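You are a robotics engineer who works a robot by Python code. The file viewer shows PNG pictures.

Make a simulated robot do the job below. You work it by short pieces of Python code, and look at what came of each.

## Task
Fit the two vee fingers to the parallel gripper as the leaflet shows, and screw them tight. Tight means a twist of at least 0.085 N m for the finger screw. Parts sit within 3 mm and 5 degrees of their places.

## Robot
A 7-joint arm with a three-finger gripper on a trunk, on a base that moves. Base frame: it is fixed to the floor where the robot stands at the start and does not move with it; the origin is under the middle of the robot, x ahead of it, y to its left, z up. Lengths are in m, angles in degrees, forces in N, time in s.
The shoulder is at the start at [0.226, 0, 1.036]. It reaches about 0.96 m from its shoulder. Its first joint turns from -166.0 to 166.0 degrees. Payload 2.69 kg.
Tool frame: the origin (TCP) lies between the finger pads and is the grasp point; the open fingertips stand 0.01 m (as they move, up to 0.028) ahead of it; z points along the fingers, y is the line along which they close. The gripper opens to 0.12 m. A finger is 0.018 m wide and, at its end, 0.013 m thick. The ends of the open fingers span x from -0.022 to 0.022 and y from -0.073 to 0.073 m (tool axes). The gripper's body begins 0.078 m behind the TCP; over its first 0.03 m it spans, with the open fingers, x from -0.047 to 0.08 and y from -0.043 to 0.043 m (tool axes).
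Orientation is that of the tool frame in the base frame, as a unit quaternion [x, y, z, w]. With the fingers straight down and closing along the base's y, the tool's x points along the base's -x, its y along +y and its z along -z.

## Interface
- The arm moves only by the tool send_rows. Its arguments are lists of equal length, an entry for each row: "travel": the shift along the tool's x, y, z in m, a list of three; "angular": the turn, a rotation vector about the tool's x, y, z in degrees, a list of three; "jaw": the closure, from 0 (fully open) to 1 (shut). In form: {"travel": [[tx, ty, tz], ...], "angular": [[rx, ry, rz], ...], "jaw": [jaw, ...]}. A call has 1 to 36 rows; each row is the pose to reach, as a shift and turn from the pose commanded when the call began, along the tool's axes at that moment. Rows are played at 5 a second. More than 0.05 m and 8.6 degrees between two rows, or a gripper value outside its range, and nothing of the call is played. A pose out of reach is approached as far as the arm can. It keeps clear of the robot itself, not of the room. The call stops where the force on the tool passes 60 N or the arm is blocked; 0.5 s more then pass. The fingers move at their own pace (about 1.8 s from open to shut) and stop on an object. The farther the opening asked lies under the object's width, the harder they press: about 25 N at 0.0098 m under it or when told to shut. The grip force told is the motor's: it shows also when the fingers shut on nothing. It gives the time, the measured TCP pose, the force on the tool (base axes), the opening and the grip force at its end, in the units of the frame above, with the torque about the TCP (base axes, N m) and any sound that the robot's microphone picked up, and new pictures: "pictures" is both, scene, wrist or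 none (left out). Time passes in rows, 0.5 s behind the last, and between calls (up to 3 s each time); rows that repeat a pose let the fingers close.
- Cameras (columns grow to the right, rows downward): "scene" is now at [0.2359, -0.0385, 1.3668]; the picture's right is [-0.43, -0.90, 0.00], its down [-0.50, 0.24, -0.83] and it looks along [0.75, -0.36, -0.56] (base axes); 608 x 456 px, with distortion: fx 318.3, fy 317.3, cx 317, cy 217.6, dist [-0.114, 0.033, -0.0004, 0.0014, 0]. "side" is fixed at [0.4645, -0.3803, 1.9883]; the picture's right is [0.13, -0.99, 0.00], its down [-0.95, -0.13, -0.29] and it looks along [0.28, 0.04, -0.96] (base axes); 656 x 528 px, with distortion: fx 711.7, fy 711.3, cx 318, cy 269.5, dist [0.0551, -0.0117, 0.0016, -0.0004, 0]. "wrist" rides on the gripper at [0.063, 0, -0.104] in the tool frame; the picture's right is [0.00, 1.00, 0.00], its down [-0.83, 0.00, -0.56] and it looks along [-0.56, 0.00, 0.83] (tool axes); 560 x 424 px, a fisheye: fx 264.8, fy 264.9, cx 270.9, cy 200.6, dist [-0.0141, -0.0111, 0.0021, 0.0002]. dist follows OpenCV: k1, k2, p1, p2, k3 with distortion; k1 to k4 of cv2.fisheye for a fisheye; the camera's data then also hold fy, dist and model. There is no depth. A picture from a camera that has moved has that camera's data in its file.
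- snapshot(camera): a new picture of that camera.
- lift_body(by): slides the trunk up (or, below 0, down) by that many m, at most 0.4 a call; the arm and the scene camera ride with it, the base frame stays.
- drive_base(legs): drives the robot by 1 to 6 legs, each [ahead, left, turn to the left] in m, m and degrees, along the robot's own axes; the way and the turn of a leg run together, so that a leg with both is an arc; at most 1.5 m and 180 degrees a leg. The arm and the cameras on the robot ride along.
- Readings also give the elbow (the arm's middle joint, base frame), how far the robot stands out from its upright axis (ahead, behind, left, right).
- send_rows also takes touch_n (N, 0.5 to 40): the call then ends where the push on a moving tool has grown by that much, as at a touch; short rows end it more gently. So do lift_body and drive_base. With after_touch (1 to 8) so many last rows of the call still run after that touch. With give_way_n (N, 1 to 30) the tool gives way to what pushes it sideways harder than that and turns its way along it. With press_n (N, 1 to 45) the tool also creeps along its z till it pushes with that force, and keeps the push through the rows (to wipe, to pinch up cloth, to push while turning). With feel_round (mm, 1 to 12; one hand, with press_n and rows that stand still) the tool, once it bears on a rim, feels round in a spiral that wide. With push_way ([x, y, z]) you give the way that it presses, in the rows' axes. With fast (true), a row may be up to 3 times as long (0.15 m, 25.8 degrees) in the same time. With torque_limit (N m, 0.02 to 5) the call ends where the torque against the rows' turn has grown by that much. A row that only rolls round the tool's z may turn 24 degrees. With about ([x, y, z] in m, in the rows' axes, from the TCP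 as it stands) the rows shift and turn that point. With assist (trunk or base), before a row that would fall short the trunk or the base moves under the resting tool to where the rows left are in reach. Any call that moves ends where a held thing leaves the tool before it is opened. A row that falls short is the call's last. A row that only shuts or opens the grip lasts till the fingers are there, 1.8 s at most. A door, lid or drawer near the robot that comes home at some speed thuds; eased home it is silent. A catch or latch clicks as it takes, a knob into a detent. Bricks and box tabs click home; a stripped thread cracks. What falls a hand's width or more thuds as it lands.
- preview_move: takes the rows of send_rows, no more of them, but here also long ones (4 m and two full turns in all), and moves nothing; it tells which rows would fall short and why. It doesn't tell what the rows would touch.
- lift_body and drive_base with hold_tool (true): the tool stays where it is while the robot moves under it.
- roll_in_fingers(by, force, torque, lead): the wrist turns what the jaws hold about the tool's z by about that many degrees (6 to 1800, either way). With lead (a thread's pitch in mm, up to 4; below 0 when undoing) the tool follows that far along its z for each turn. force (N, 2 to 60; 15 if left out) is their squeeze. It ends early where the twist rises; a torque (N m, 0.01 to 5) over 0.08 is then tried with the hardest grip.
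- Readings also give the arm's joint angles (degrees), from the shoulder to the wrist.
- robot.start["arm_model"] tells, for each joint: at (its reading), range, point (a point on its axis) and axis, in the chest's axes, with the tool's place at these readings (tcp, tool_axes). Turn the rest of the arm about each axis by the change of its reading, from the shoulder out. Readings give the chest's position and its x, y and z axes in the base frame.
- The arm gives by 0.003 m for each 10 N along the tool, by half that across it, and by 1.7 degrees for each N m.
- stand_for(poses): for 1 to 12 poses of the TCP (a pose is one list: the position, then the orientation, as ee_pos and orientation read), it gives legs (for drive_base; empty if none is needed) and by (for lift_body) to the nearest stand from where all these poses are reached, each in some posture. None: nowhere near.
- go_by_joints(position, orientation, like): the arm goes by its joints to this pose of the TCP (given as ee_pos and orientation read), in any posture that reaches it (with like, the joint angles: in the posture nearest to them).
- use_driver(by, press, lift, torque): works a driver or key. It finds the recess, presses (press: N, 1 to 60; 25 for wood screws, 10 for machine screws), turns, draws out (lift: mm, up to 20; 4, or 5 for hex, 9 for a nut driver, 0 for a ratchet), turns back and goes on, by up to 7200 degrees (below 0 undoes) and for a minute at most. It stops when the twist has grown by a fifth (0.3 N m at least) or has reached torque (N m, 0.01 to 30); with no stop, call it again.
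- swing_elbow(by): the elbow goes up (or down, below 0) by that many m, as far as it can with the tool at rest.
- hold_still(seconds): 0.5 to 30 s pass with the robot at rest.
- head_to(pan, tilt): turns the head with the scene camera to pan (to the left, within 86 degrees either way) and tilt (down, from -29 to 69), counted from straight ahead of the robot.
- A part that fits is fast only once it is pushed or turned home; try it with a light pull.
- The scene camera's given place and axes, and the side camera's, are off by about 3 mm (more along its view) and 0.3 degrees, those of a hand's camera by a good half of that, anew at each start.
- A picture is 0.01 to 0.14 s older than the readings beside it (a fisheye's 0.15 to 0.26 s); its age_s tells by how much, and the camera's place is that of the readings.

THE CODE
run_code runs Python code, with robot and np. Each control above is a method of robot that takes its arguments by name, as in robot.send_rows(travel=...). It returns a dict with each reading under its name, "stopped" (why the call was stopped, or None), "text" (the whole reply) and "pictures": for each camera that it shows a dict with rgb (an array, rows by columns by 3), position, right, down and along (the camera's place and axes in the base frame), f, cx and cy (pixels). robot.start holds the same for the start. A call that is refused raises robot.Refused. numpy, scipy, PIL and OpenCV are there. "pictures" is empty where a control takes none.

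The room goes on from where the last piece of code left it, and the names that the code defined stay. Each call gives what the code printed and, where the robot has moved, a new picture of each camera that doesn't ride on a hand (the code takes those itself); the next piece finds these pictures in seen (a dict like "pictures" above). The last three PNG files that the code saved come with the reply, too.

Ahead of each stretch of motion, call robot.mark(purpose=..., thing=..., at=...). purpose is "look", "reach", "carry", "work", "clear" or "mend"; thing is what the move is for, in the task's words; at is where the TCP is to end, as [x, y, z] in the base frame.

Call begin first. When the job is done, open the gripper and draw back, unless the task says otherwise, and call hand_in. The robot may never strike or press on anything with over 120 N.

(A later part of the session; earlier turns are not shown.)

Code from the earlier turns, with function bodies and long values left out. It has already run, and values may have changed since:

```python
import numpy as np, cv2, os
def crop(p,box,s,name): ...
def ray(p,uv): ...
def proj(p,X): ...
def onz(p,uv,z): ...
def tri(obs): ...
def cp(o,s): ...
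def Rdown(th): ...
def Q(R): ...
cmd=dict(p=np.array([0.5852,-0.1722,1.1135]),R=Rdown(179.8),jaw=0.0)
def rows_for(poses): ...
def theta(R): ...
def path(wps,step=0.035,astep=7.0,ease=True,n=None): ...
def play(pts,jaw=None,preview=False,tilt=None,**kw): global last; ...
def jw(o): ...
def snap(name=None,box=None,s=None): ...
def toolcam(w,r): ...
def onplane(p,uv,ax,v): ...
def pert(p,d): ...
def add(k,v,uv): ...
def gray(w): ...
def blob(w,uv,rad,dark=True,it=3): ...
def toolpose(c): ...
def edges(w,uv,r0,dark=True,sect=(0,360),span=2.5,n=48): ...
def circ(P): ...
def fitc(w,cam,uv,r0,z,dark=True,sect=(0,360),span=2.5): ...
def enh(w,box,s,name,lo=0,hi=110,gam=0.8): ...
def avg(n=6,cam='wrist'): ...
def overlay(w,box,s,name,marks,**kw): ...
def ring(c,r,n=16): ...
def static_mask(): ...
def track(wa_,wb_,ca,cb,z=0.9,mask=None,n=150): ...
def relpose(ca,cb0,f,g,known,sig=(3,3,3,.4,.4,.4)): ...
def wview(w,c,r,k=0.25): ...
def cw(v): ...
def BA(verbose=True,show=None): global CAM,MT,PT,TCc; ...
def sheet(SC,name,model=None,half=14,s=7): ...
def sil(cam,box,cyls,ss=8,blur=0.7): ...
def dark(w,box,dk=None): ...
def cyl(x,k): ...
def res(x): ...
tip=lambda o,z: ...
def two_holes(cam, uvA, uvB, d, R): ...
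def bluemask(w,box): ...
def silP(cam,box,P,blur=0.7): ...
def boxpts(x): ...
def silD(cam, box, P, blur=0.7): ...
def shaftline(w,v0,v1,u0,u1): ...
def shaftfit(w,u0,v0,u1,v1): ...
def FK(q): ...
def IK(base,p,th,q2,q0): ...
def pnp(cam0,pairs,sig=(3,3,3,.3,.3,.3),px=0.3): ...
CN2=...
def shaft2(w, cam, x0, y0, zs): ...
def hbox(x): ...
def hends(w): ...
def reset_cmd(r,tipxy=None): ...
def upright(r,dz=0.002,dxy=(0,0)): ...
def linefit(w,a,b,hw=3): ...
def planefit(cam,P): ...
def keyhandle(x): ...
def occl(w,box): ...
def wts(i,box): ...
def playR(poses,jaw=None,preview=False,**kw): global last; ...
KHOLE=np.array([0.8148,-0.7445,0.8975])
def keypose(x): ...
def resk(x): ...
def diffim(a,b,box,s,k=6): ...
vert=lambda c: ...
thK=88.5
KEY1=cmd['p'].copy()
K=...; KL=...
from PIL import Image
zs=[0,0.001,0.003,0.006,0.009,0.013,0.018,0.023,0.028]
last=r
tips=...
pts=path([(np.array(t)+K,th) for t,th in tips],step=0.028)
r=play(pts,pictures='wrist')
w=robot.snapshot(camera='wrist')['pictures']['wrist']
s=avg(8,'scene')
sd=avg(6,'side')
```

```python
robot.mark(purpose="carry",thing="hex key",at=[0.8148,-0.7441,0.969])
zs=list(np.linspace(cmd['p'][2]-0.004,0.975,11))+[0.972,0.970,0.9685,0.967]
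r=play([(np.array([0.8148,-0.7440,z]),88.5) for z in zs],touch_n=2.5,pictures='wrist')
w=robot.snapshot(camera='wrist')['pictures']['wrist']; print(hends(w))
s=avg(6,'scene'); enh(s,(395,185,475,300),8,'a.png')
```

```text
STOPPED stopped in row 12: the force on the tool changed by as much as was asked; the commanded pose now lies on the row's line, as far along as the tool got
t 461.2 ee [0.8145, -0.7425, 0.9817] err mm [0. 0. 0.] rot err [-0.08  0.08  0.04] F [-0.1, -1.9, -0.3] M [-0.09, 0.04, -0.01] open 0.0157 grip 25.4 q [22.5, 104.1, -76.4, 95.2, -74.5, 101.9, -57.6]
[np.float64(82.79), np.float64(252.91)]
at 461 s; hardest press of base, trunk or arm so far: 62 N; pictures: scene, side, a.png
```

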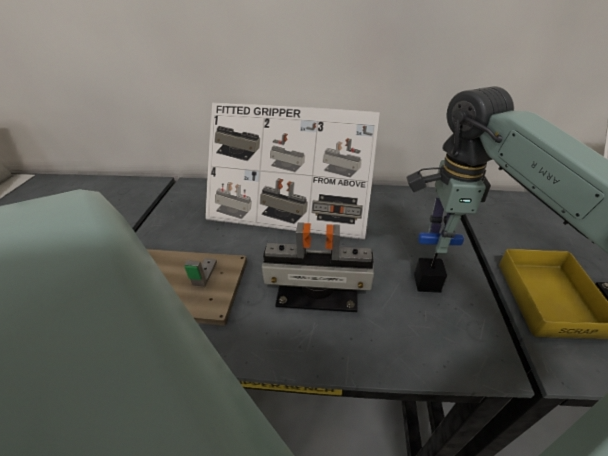

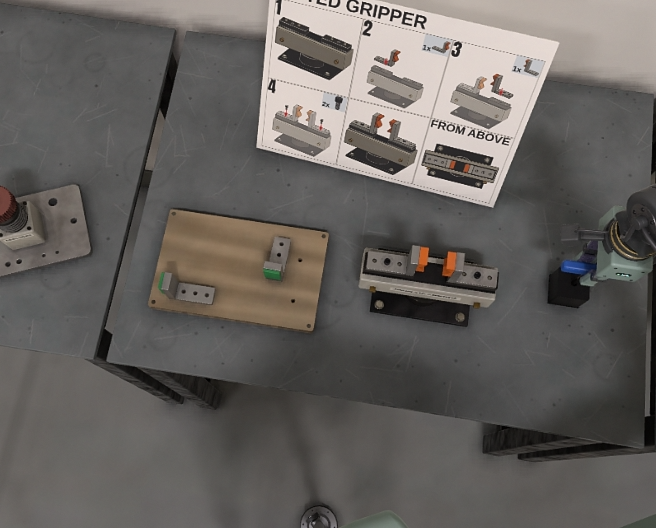

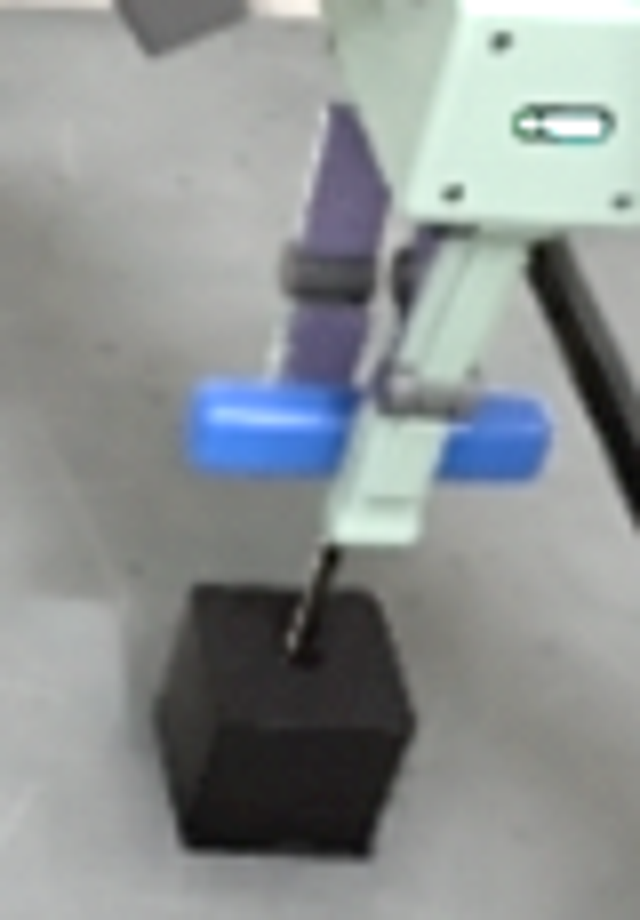

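```python
p0=np.array([0.8148,-0.7440,0.980]); cmd['p']=p0.copy()
zs=[0.979,0.976,0.973,0.971,0.969,0.9675]
r=play([(np.array([0.8148,-0.7454,z]),88.5) for z in zs],touch_n=4,pictures='wrist')
w=robot.snapshot(camera='wrist')['pictures']['wrist']; print(hends(w))
s=avg(6,'scene'); enh(s,(395,185,475,300),8,'a.png')
```

```text
t 462.7 ee [0.8166, -0.7436, 0.9697] err mm [1.8 1.8 2.2] rot err [0.   0.   0.04] F [-0.6, 0.0, 0.0] M [-0.03, 0.06, 0.0] open 0.0157 grip 25.1 q [22.8, 103.2, -77.2, 95.8, -75.3, 101.0, -57.5]
[np.float64(82.81), np.float64(250.28)]
at 463 s; hardest press of base, trunk or arm so far: 62 N; pictures: scene, side, a.png
```

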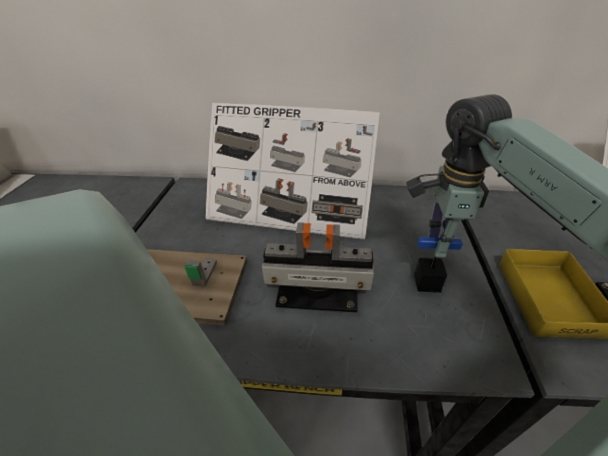

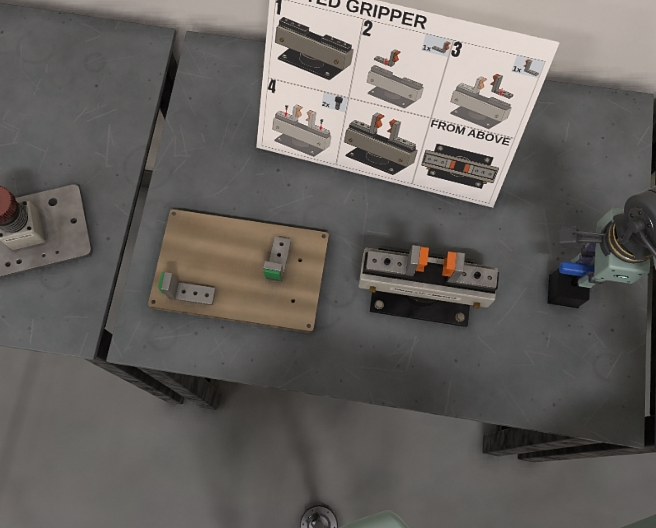

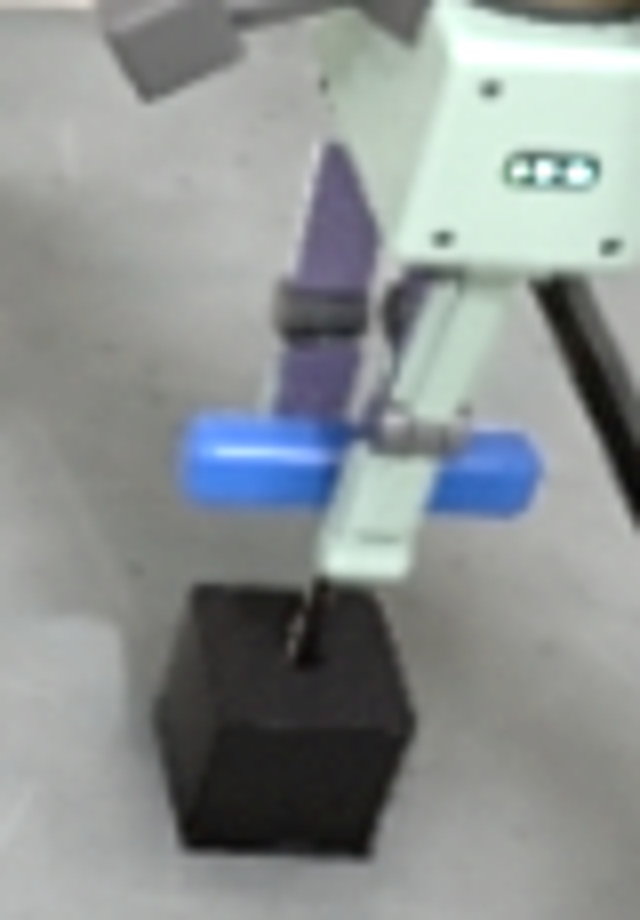

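```python
robot.mark(purpose="clear",thing="hex key",at=[0.745,-0.745,1.09])
p=cmd['p'].copy()
pts=[(p,88.5)]*3
pp=path([(p+[0,0,0.05],88.5),(p+[-0.02,0,0.095],88.5),(np.array([0.745,-0.745,1.09]),88.5)],step=0.025)
pts+=pp
j0=jw(0.048)
jaws=[j0]*3+[j0]*2+list(np.linspace(j0,0,len(pp)-1))[1:]
print(len(pts),len(jaws))
play(pts,jaw=jaws,preview=True)
r=play(pts,jaw=jaws,pictures='wrist')
print(r['text'])
s=avg(8,'scene'); enh(s,(250,200,470,315),5,'a.png')
sd=avg(8,'side'); enh(sd,(350,225,630,335),4,'b.png')
w=avg(2,'wrist'); Image.fromarray(np.clip(w['rgb'],0,255).astype(np.uint8)).resize((1120,848),Image.BICUBIC).save('c.png')
```

```text
11 11
every row is in reach
t 465.9 ee [0.7451, -0.7446, 1.0916] err mm [0.1 0.4 1.6] rot err [-0.   -0.16  0.04] F [-0.2, 0.5, 0.0] M [0.0, 0.01, 0.01] open 0.1197 grip 0.1 q [30.0, 111.7, -64.2, 97.6, -63.5, 110.5, -56.0]
time_s: 465.9
ee_pos: [0.7451, -0.7446, 1.0916]
orientation: [0.716, 0.698, 0.001, 0.001]
ft_force: [-0.2, 0.5, 0.0]
moment: [0.0, 0.01, 0.01]
opening: 0.1197
grip_force: 0.1
joint angles: [30.0, 111.7, -64.2, 97.6, -63.5, 110.5, -56.0]
elbow: [0.4488, -0.8965, 1.1847]
joints allow a turn about the tool's z of: [230.0, -110.0]
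trunk travel left (down, up): [-0.615, -0.002]
robot x, y, heading: [0.1724, -0.4281, -44.8]
stands out: [0.701, 0.306, 0.306, 0.306]
chest position: [0.2615, -0.5161, 1.0381]
chest axes: [[0.7071, -0.7071, 0.0], [0.7071, 0.7071, 0.0], [0.0, 0.0, 1.0]]
head pan, tilt: [48.0, 38.0]
hardest press of base, trunk or arm so far: 62 N
stops so far: 1
at 466 s; hardest press of base, trunk or arm so far: 62 N; pictures: scene, side, a.png, b.png, c.png
```

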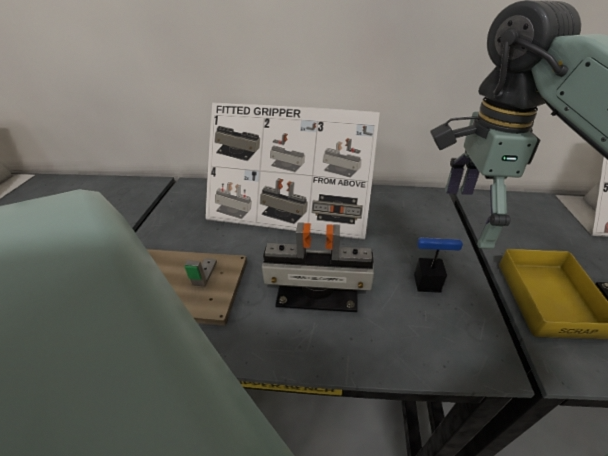

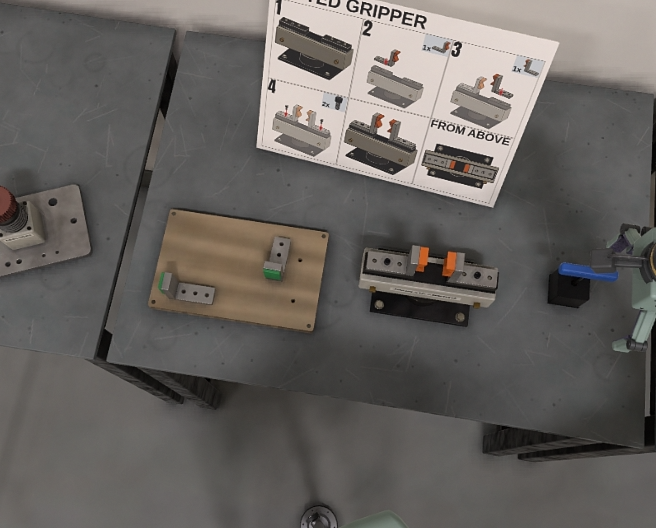

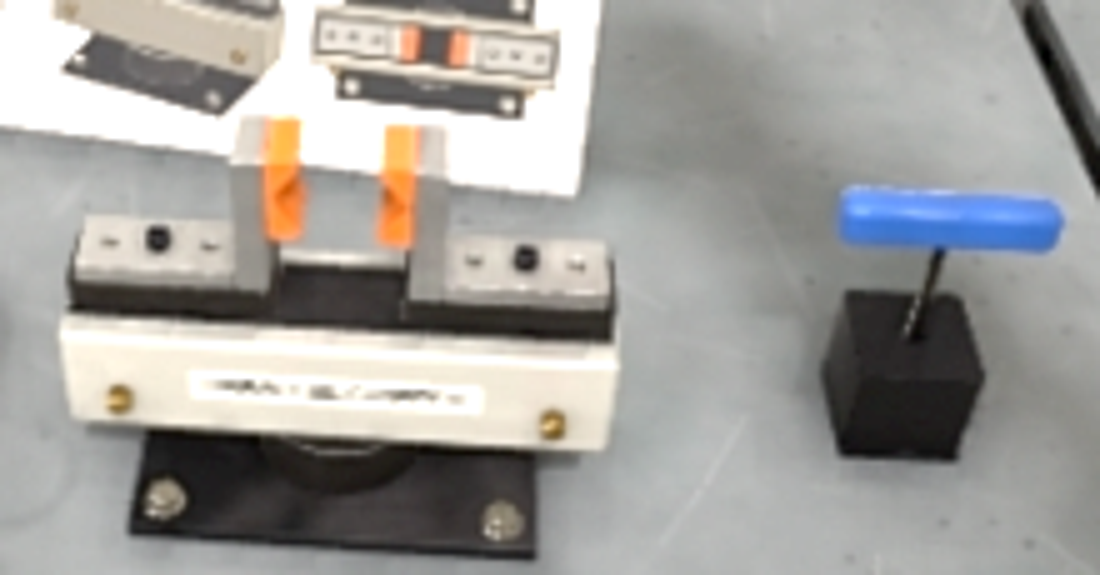

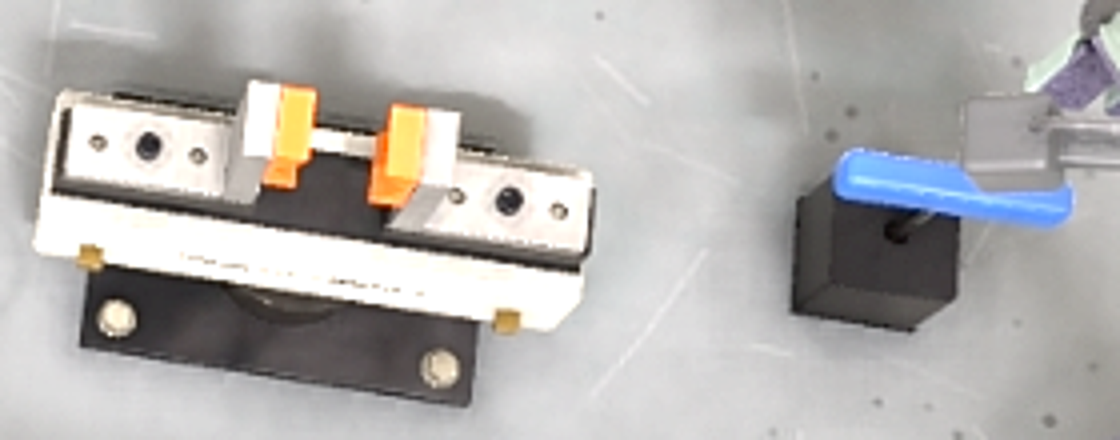

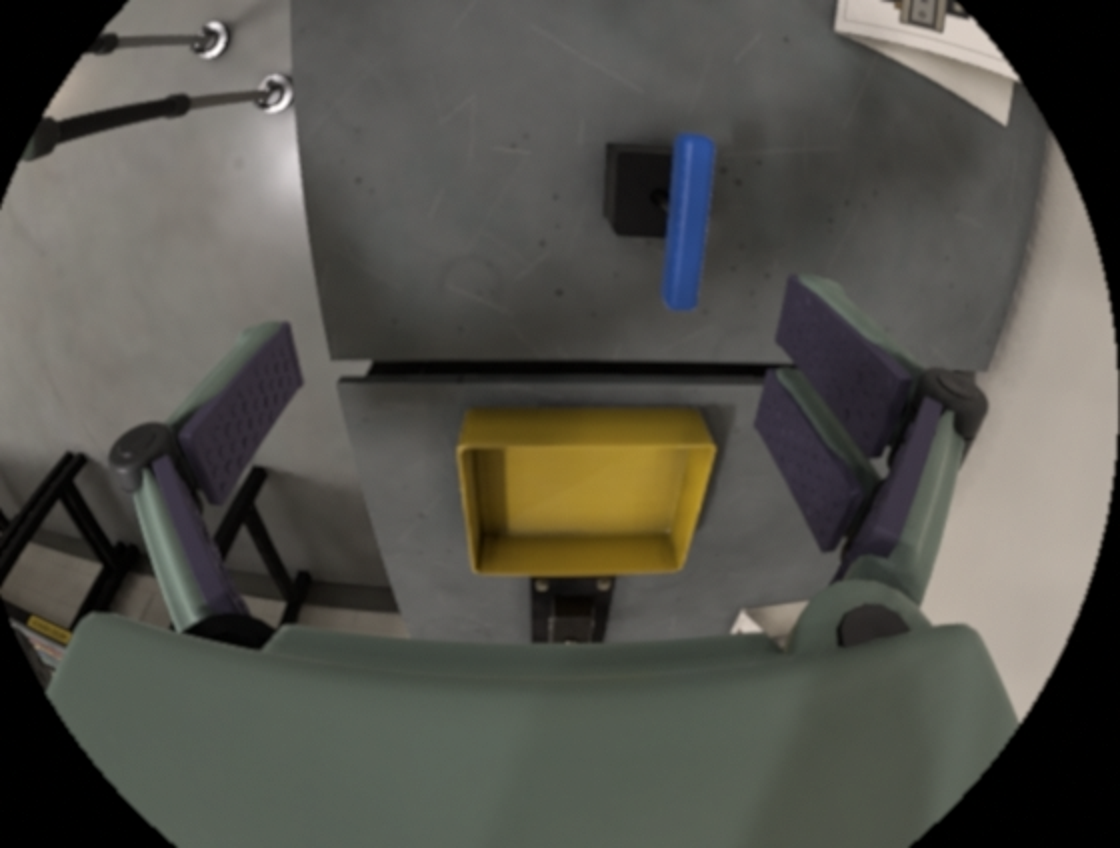

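```python
st=robot.start['pictures']
print(st.keys())
a=st['side']['rgb'].astype(float) if 'side' in st else None
b=sd['rgb'].astype(float)
if a is not None:
    d=np.abs(a*(b.mean()/a.mean())-b).mean(2)
    im=np.concatenate([a,b,np.repeat(np.clip(d*4,0,255)[...,None],3,2)],1)
    Image.fromarray(np.clip(im,0,255).astype(np.uint8)).save('a.png')
enh(s,(258,205,378,270),9,'b.png')
enh(sd,(258,0,560,210),4,'c.png',hi=255,gam=1.0)
```

```text
dict_keys(['scene', 'wrist', 'side'])
at 466 s; hardest press of base, trunk or arm so far: 62 N; pictures: a.png, b.png, c.png
```

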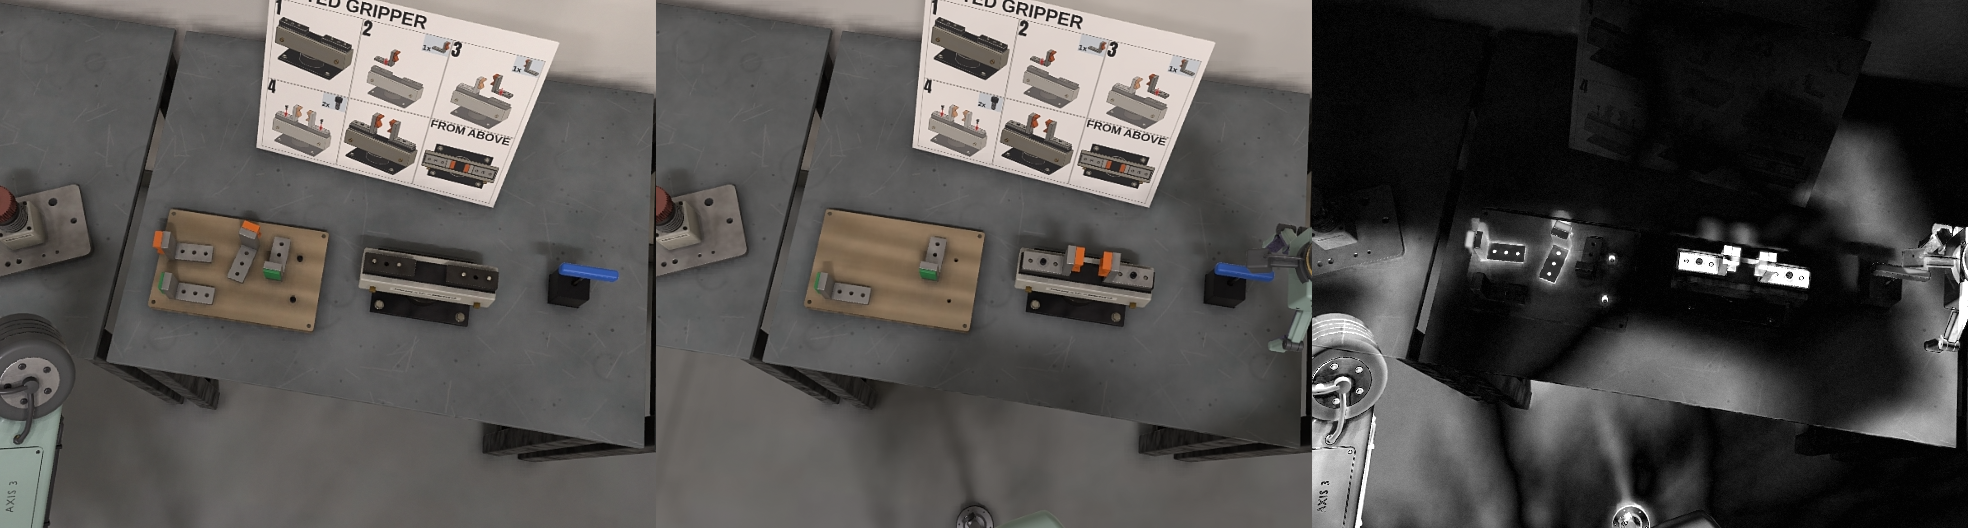

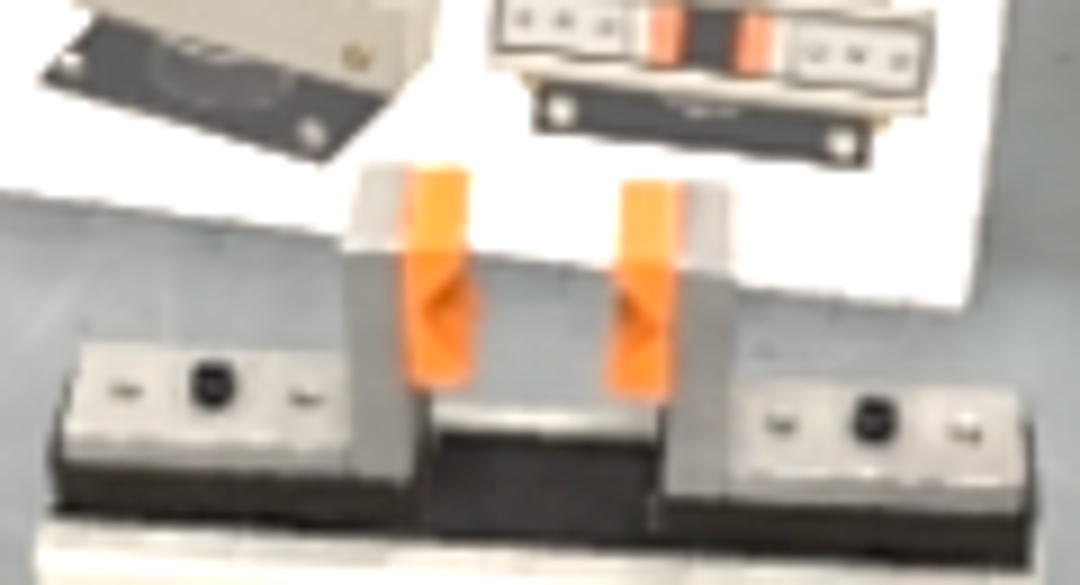

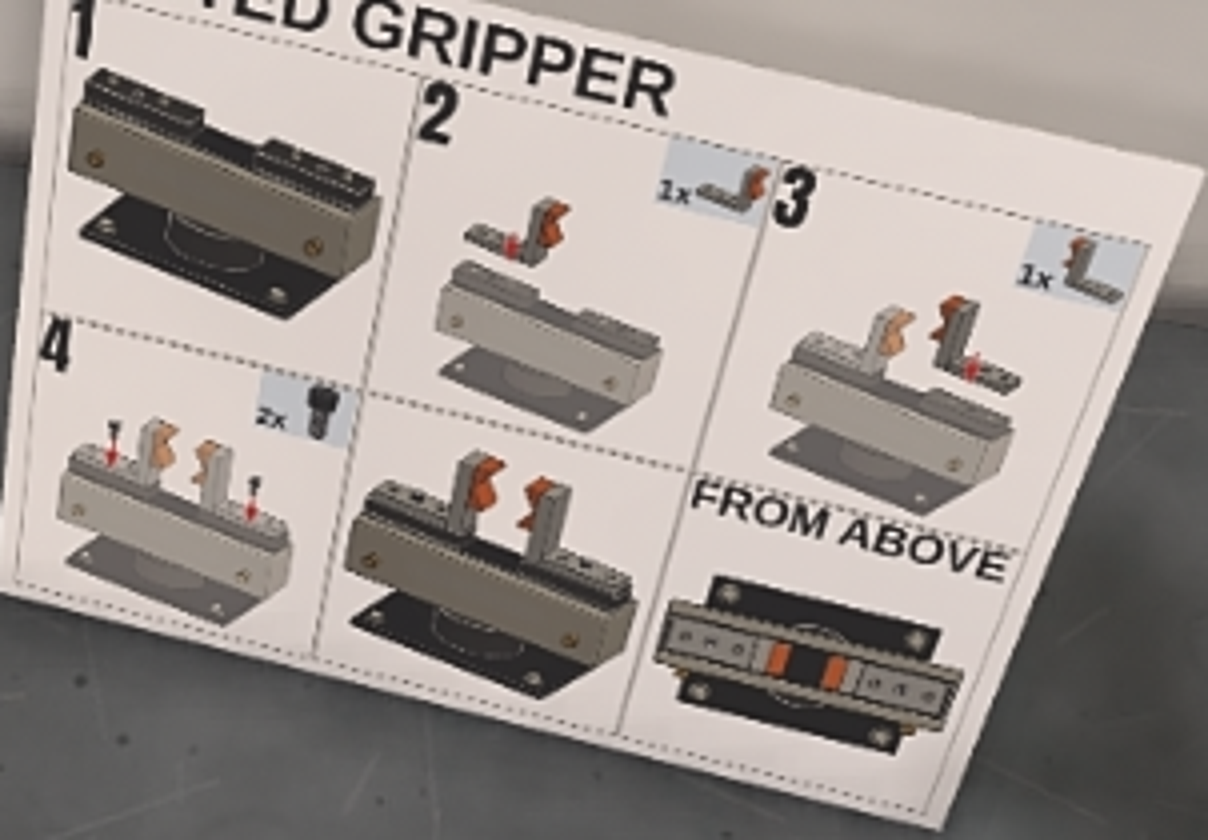

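Request:
hand_in()

```text
Handed in.
```

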